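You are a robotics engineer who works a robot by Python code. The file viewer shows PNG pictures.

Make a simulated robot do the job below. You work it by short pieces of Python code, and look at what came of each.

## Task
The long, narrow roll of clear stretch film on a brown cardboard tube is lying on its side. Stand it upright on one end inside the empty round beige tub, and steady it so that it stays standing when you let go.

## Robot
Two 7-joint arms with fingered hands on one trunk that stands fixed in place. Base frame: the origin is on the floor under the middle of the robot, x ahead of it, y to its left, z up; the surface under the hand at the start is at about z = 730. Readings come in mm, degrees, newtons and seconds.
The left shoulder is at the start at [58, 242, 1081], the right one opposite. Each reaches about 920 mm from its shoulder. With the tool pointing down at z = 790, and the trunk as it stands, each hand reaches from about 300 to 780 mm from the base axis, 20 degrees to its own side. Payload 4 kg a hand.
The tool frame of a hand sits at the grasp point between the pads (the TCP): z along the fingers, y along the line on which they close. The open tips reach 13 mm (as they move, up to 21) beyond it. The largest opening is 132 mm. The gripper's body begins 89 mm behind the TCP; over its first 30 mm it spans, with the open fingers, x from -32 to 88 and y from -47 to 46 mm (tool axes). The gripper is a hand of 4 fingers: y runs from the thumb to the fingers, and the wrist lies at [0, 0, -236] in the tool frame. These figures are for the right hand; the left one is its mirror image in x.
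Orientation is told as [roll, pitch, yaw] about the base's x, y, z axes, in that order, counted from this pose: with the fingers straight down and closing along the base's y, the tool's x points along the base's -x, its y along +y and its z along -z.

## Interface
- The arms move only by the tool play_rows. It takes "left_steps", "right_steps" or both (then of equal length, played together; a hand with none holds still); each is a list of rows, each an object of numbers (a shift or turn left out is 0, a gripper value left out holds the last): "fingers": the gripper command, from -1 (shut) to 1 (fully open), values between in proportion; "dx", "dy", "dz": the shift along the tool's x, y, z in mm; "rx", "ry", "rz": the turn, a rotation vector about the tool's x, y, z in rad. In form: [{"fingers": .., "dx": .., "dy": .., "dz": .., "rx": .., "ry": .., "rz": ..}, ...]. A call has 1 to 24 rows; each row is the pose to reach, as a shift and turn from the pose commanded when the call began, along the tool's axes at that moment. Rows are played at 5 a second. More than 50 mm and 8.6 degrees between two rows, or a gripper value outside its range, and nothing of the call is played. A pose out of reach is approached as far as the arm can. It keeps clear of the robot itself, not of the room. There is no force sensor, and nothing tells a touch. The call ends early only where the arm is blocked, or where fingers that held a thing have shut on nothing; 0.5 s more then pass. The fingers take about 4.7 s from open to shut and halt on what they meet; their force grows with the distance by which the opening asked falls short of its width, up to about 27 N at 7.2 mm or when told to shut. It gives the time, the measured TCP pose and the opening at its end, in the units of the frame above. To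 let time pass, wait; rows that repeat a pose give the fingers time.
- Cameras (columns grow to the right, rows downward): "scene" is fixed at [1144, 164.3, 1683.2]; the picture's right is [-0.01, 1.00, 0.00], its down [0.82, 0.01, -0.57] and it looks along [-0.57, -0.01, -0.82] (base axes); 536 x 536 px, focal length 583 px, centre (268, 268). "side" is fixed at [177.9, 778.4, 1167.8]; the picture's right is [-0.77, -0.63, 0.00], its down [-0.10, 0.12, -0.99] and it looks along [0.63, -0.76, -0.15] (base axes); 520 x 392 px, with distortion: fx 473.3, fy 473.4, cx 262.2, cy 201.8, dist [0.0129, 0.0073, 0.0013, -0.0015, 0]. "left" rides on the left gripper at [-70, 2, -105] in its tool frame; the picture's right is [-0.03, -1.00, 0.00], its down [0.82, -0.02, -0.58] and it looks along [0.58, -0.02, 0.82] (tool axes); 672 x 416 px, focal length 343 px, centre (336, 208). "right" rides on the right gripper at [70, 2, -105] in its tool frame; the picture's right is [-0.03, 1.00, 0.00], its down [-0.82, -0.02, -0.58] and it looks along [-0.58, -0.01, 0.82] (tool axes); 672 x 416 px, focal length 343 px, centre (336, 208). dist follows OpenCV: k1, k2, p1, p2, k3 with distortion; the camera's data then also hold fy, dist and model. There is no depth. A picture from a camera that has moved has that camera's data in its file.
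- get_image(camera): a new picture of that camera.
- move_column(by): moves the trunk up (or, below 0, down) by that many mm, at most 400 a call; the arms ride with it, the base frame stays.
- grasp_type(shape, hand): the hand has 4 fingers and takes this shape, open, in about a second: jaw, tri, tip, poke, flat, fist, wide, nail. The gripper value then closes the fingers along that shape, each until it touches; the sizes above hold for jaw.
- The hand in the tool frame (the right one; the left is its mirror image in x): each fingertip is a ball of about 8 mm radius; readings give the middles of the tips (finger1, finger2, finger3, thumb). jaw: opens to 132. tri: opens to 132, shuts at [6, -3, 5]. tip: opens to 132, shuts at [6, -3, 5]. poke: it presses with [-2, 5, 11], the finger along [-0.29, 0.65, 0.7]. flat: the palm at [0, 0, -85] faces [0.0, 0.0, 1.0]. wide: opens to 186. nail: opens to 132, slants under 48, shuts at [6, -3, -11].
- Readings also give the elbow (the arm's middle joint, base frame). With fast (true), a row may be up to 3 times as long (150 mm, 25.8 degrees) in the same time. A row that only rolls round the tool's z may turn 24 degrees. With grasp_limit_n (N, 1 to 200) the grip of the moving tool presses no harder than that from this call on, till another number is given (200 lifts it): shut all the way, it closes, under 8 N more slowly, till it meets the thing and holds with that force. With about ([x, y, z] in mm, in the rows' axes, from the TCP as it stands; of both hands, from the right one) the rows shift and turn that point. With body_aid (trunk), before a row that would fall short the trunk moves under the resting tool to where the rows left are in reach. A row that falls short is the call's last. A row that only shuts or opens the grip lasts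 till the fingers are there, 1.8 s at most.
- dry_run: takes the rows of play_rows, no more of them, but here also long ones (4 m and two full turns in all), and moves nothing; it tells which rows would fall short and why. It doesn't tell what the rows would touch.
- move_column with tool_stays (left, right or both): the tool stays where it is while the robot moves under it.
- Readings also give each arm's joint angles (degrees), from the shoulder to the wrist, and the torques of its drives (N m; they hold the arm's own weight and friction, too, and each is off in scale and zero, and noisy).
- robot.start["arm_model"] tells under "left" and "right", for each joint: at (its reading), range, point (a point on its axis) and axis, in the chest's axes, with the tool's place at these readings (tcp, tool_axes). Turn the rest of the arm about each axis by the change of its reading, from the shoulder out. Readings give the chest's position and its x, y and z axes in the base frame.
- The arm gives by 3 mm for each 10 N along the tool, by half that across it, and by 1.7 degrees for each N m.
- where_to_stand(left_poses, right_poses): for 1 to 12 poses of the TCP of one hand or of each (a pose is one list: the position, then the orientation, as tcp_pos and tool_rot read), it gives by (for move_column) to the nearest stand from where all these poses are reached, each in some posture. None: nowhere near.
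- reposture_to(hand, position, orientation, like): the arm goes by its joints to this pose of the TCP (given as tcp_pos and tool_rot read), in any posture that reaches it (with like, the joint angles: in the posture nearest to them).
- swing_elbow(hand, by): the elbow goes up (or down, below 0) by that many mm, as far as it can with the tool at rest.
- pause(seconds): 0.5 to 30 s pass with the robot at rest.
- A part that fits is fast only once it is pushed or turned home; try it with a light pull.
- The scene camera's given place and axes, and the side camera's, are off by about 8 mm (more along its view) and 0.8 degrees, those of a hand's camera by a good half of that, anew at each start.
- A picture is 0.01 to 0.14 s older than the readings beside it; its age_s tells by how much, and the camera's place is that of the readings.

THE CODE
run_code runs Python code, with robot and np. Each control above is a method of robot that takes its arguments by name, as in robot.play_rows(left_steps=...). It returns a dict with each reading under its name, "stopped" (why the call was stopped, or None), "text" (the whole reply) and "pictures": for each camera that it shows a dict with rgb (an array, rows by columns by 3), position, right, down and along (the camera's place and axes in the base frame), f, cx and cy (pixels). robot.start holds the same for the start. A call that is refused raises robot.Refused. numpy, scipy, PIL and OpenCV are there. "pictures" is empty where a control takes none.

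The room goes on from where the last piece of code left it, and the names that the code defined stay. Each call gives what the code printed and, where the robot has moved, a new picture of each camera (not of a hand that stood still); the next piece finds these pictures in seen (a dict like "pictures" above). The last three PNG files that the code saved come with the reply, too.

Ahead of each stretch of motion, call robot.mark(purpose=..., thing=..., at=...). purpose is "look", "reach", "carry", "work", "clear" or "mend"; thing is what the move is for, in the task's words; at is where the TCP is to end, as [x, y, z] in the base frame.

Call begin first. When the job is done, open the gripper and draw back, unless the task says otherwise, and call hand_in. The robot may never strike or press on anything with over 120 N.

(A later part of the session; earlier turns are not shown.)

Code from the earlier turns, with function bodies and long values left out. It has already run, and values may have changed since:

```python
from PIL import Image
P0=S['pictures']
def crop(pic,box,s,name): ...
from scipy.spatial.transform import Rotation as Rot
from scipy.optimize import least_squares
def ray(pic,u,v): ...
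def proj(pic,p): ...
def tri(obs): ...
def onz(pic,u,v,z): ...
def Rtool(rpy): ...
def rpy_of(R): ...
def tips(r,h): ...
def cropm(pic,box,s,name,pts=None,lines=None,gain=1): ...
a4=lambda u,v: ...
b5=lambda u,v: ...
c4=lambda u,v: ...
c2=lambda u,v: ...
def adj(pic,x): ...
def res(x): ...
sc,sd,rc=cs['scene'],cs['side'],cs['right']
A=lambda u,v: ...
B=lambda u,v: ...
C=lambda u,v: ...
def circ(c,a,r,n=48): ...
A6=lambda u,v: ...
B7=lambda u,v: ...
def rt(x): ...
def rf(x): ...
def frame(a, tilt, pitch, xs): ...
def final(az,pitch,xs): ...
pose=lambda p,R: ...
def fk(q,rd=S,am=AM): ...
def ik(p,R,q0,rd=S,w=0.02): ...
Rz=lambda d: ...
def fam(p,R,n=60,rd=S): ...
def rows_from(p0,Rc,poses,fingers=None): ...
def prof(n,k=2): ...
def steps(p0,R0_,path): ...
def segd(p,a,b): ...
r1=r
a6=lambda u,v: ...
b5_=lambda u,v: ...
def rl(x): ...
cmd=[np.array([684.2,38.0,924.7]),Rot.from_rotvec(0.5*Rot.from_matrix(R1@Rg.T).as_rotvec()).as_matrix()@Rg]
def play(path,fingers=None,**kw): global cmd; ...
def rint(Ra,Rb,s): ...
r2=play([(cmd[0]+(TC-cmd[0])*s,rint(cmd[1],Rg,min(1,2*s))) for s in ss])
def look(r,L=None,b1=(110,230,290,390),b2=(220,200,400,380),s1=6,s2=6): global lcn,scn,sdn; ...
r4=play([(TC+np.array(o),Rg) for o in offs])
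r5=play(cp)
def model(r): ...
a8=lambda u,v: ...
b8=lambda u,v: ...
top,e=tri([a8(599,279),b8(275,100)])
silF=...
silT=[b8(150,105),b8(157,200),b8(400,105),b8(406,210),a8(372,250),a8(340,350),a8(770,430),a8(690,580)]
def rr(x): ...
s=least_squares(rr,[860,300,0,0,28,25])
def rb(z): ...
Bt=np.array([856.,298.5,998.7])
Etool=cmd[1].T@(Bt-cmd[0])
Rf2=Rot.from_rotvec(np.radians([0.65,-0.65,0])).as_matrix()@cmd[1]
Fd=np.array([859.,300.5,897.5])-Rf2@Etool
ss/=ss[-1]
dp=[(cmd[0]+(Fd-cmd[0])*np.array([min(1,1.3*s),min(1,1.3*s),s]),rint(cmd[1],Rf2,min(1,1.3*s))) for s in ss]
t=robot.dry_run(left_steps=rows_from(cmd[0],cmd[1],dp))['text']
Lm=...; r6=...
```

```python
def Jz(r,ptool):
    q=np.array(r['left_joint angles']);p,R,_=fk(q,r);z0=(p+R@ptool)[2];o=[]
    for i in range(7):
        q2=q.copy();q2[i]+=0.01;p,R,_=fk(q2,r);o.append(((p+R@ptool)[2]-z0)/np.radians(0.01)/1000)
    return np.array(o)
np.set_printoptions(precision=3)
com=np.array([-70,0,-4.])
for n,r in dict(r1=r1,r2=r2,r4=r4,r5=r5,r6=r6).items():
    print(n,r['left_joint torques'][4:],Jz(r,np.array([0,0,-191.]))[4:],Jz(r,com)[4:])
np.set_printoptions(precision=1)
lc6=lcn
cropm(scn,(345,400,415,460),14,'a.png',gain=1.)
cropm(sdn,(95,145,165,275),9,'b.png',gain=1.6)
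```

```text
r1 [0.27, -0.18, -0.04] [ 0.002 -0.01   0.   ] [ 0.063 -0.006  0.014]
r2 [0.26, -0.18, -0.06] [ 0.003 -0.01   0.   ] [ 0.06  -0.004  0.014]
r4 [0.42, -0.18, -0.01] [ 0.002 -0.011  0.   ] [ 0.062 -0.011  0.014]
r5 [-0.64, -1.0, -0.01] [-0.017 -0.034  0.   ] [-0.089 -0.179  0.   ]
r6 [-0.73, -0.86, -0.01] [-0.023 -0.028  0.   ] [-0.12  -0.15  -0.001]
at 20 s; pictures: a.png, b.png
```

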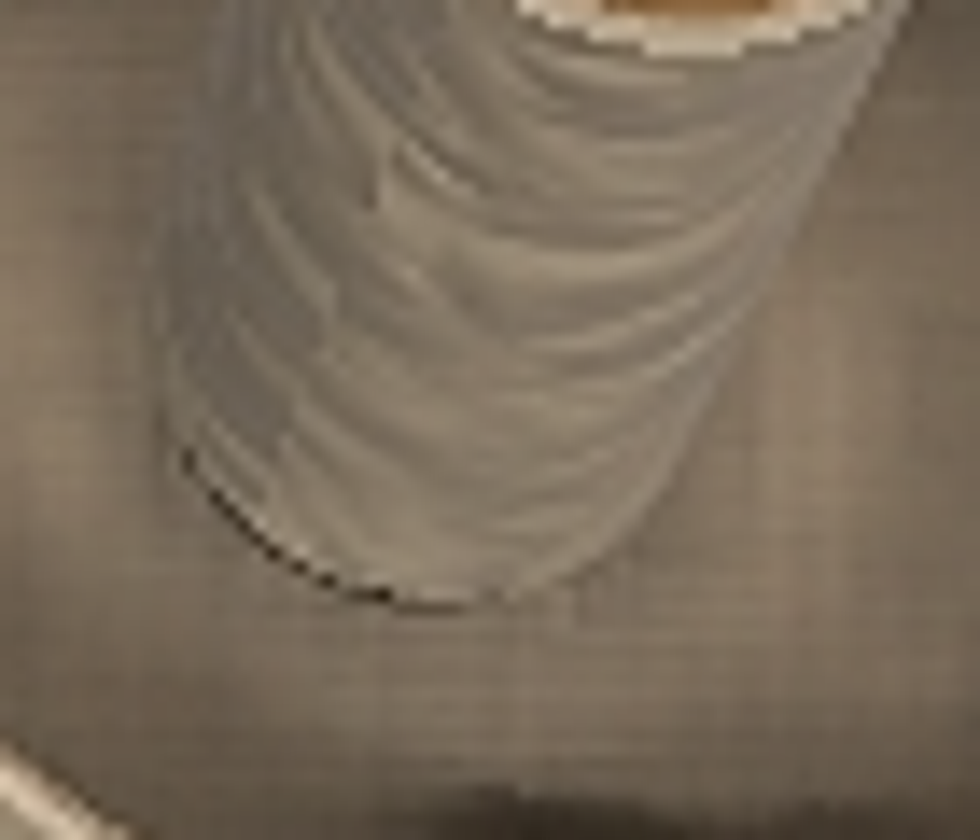

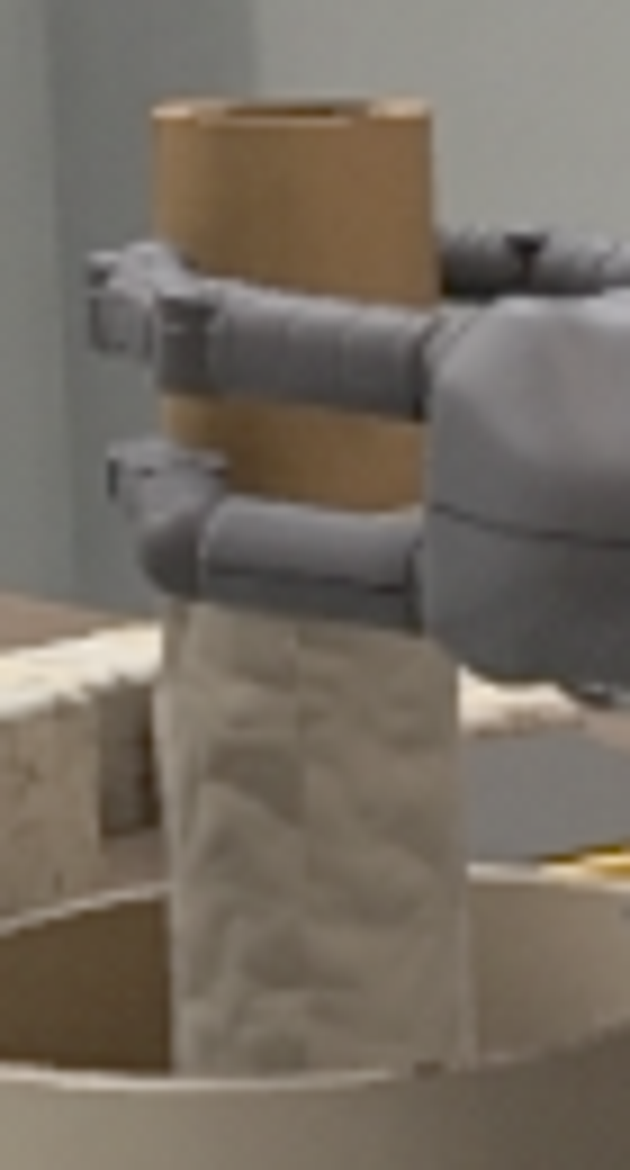

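```python
r7=play([(cmd[0]-[0,0,1.3],cmd[1]),(cmd[0]-[0,0,2.5],cmd[1])])
```

```text
stopped None
t: 21.2
left_tcp_pos: [859.1, 301.4, 1070.3]
left_tool_rot: [-174.4, 83.7, 5.6]
left_opening: 44.0
left_shape: jaw
left_fingertips: [[-17.9, 30.3, 5.9], [18.0, 31.0, 5.1], [17.8, -29.1, 4.9], [-17.7, -28.4, 4.6]]
left_joint angles: [113.7, 38.7, -122.4, 77.2, -17.8, -40.4, 38.3]
left_joint torques: [19.9, -2.02, 5.24, -0.9, 0.19, -0.01, -0.07]
left_elbow: [345.8, 443.4, 1144.7]
left joints allow a turn about the tool's z of: [230.0, -320.0]
trunk travel left (down, up): [-309.0, 446.0]
chest position: [38.3, 0.2, 1081.7]
chest axes: [[0.9892, 0.0, -0.1464], [0.0, 1.0, 0.0001], [0.1464, -0.0001, 0.9892]]
cmd [ 859.9  301.4 1067.3] [-174.    83.8    6. ]
at 21 s; pictures: scene, side
```

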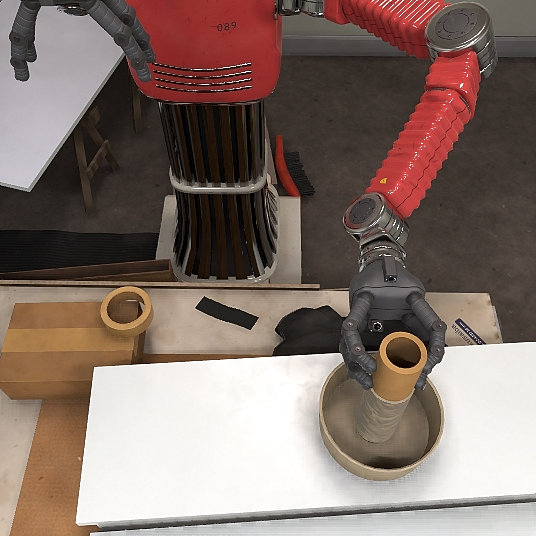

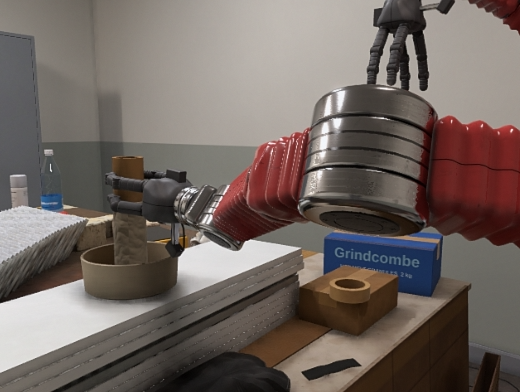

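```python
robot.mark(purpose='clear',thing='roll of clear stretch film',at=[700.,301.,1130.])
g=lambda w:w/66-1
r8=play([(cmd[0],cmd[1])]*3,fingers=[g(47),g(54),g(64)])
look(r8,Lm,b1=(290,260,490,490),b2=(60,130,280,320),s1=5,s2=5)
```

```text
stopped None
t: 23.0
left_tcp_pos: [859.1, 302.0, 1066.4]
left_tool_rot: [-174.3, 83.9, 5.6]
left_opening: 63.6
left_shape: jaw
left_fingertips: [[-18.6, 40.0, 4.7], [18.4, 38.9, 4.9], [17.9, -40.2, 5.7], [-17.0, -39.7, 5.2]]
left_joint angles: [113.6, 38.8, -122.4, 77.4, -17.8, -40.4, 38.3]
left_joint torques: [23.18, -2.35, 8.02, -2.05, -0.49, -0.58, 0.01]
left_elbow: [346.5, 439.3, 1140.4]
left joints allow a turn about the tool's z of: [230.0, -320.0]
trunk travel left (down, up): [-309.0, 446.0]
chest position: [38.7, 0.3, 1081.6]
chest axes: [[0.9892, 0.0, -0.1469], [0.0, 1.0, 0.0], [0.1469, 0.0, 0.9892]]
cmd [ 859.9  301.4 1067.3] [-174.    83.8    6. ]
at 23 s; pictures: scene, left, side, a.png, b.png
```

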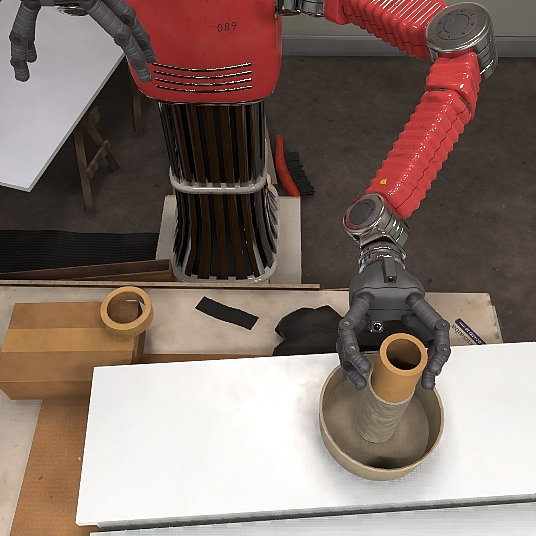

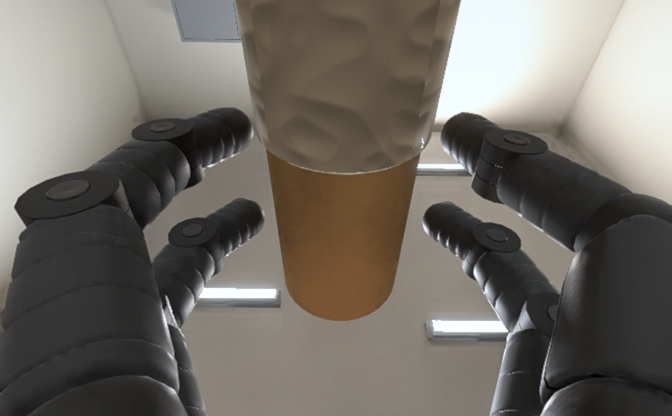

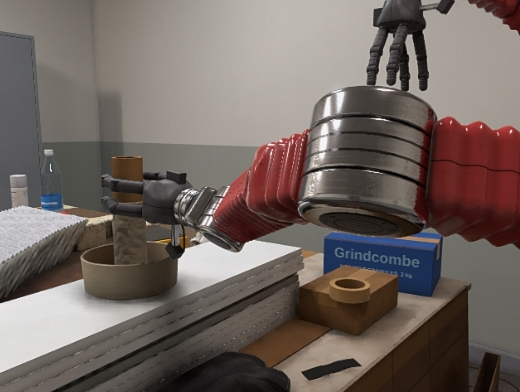

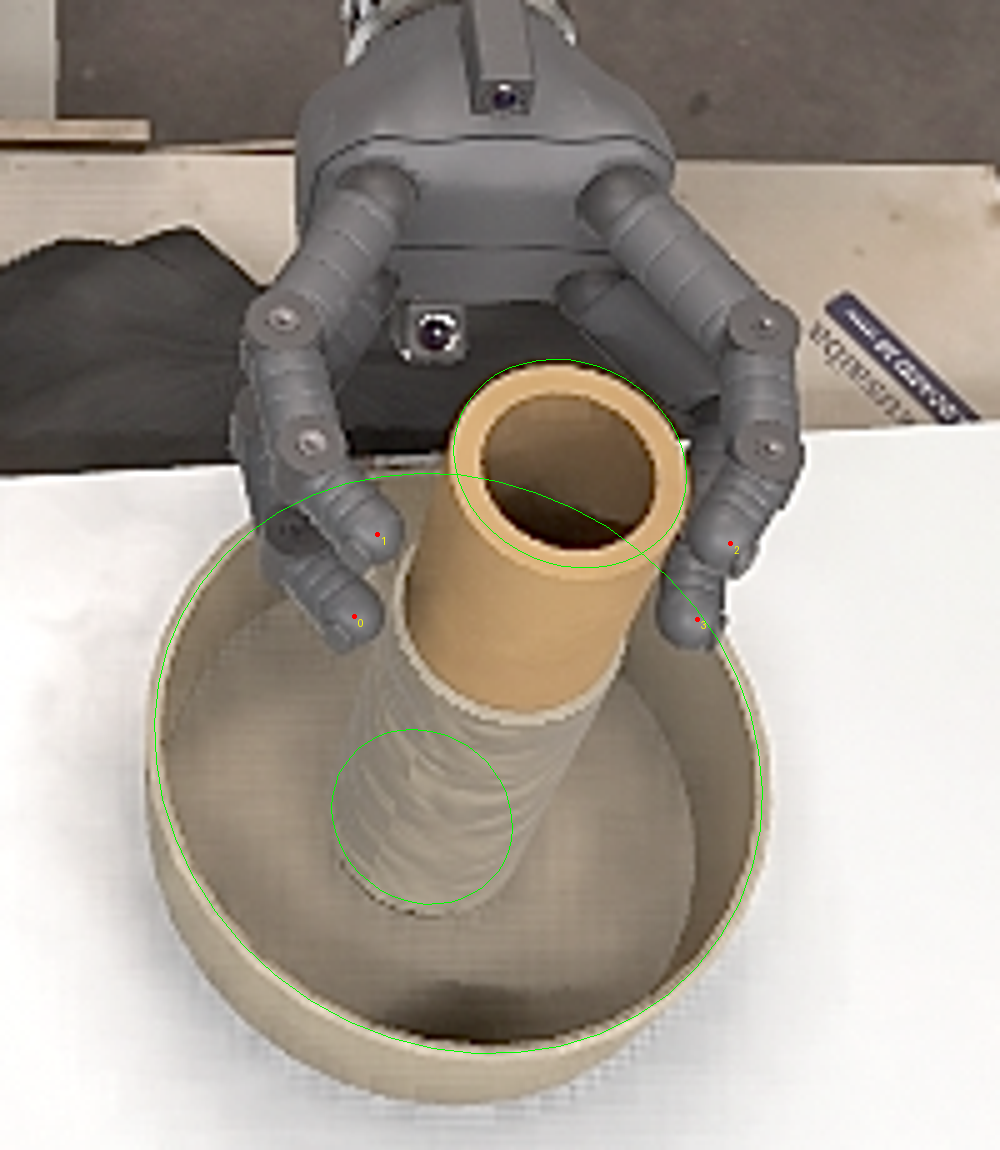

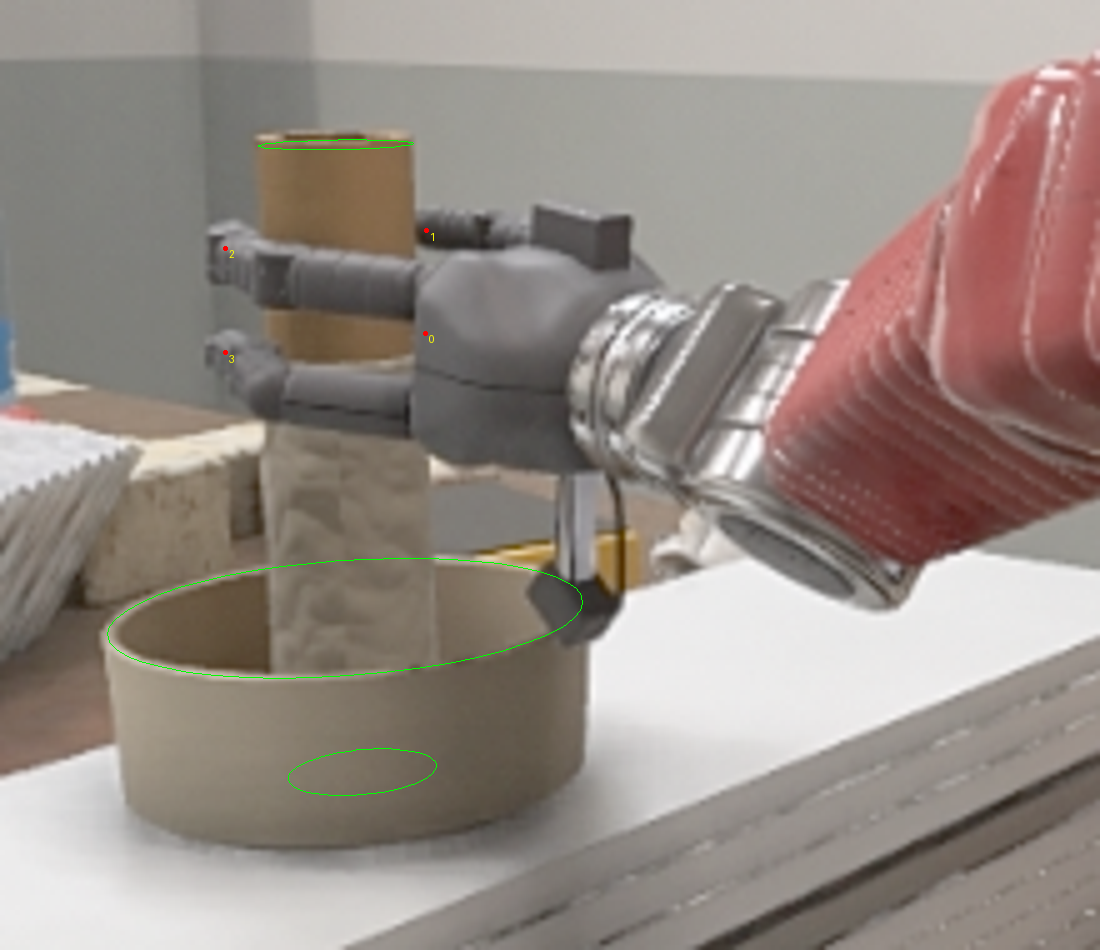

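```python
d=np.cumsum([0.5,1.5,3,6,10,15,20,24,24,22,17,11,6])
bp=[(cmd[0]+np.array([-k,0,0.25*k]),cmd[1]) for k in d]
t=robot.dry_run(left_steps=rows_from(cmd[0],cmd[1],bp))['text'];print(t)
if t.startswith('every'):
    r9=play(bp,fingers=1)
    look(r9,None,b1=(290,260,490,490),b2=(60,130,280,320),s1=5,s2=5)
    df=np.abs(scn['rgb'].astype(int)-P0['scene']['rgb']).clip(0,85)*3
    Image.fromarray(df.astype(np.uint8)).resize((1072,1072)).save('c.png')
```

```text
every row is in reach
left fingertips at the last pose, as now bent (base frame): [[706.0, 262.0, 1089.0], [702.0, 263.0, 1125.0], [702.0, 342.0, 1126.0], [706.0, 342.0, 1090.0]]
stopped None
t: 27.2
left_tcp_pos: [698.5, 301.1, 1108.5]
left_tool_rot: [-174.4, 84.0, 5.6]
left_opening: 130.8
left_shape: jaw
left_fingertips: [[-16.8, 74.5, 4.6], [18.0, 74.2, 5.6], [17.7, -73.9, 6.0], [-18.5, -74.0, 4.7]]
left_joint angles: [125.2, 59.8, -122.2, 116.8, -9.2, -55.4, 20.3]
left_joint torques: [16.51, -4.85, 8.85, -1.41, -0.76, -0.35, -0.05]
left_elbow: [244.2, 535.7, 1154.1]
left joints allow a turn about the tool's z of: [210.0, -290.0]
trunk travel left (down, up): [-309.0, 446.0]
chest position: [38.4, 0.3, 1082.0]
chest axes: [[0.9892, 0.0, -0.1463], [0.0, 1.0, 0.0], [0.1463, 0.0, 0.9892]]
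cmd [ 699.9  301.4 1107.3] [-174.    83.8    6. ]
at 27 s; pictures: scene, left, side, a.png, b.png, c.png
```

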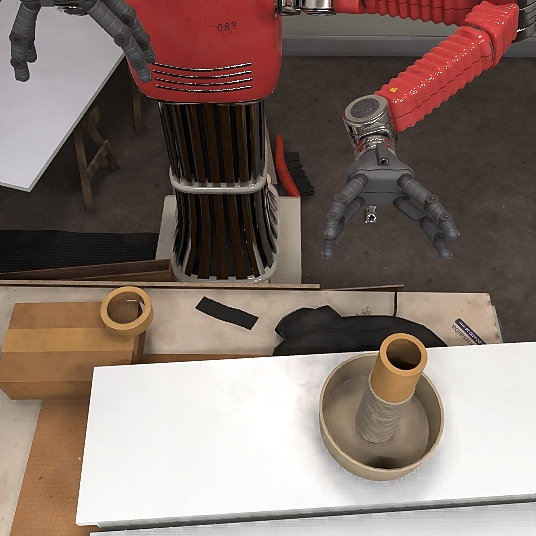

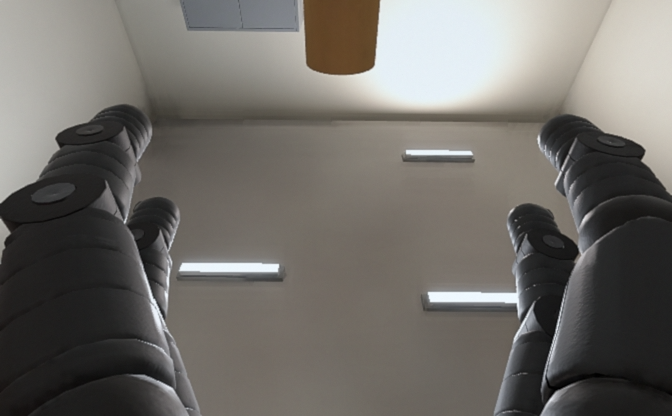

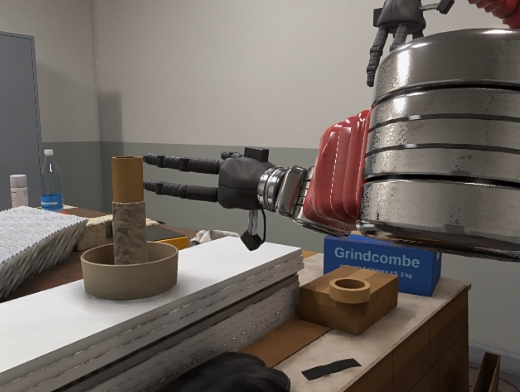

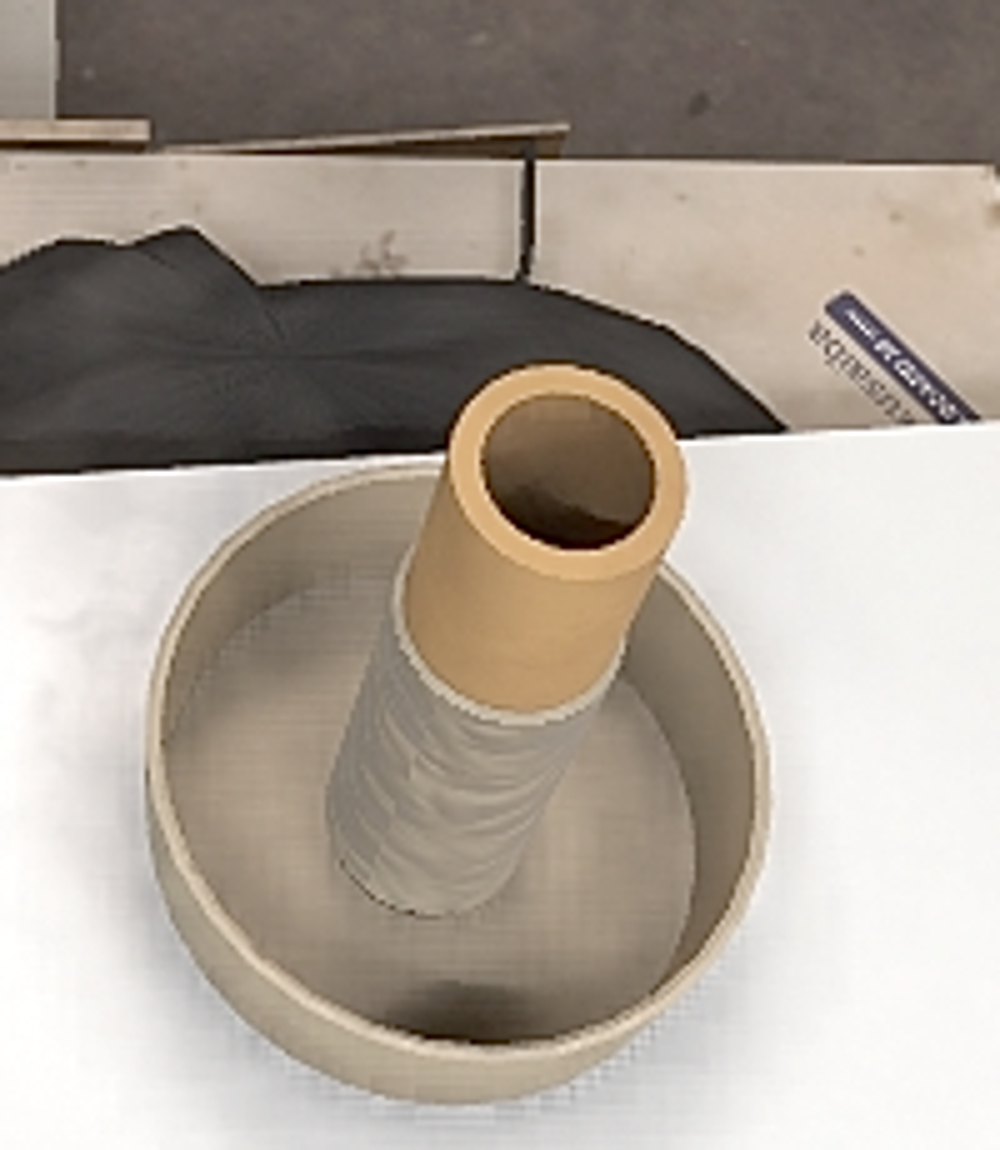

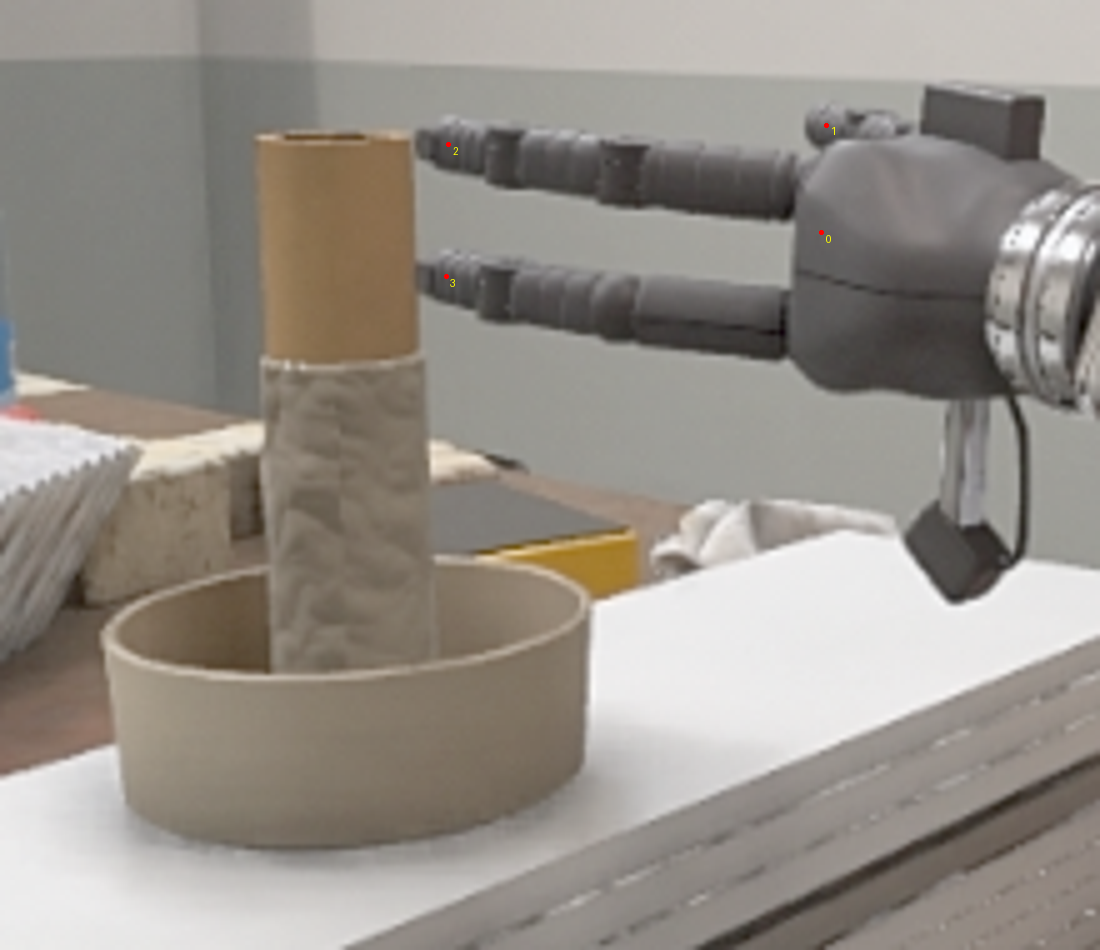

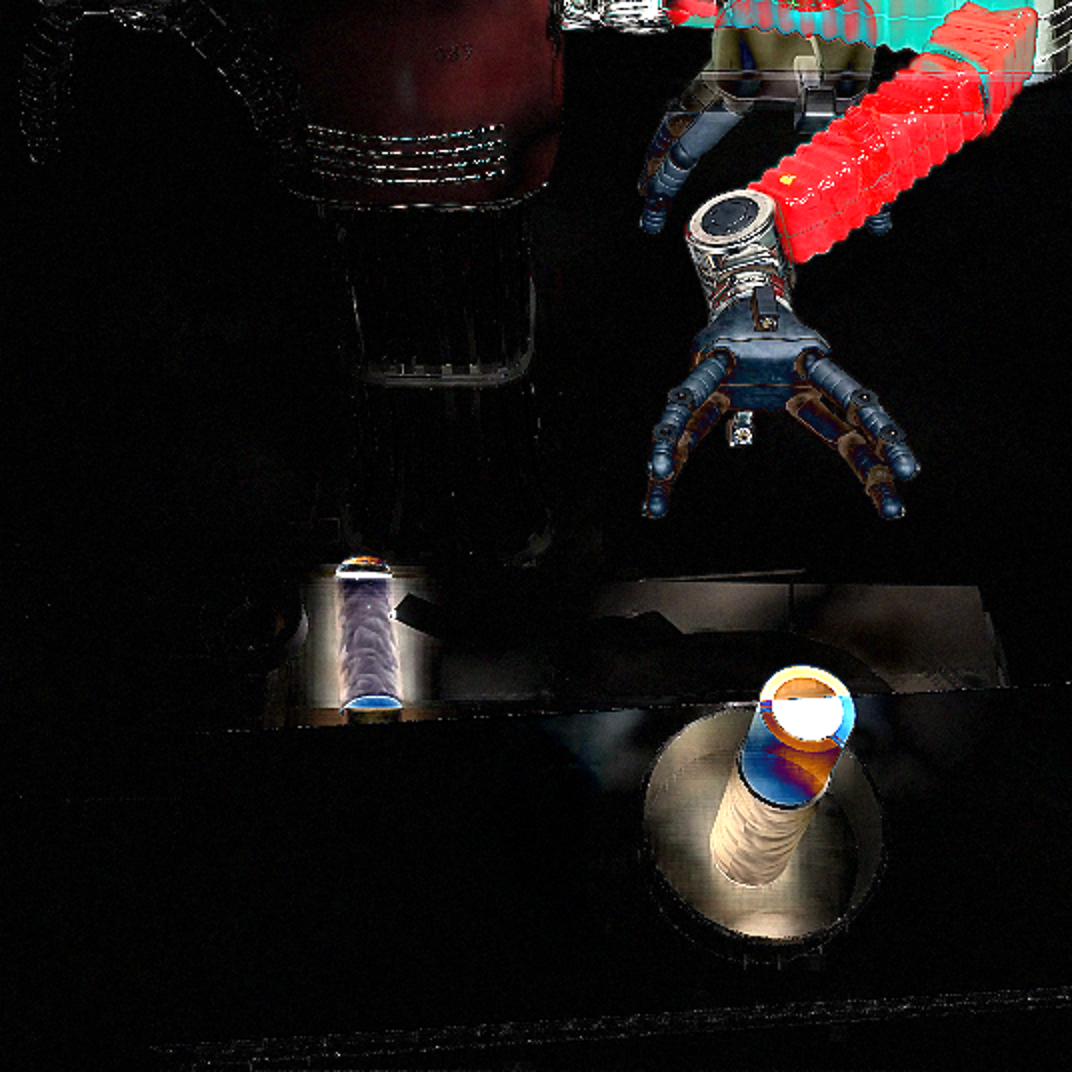

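Request:
hand_in()

```text
Handed in.
```

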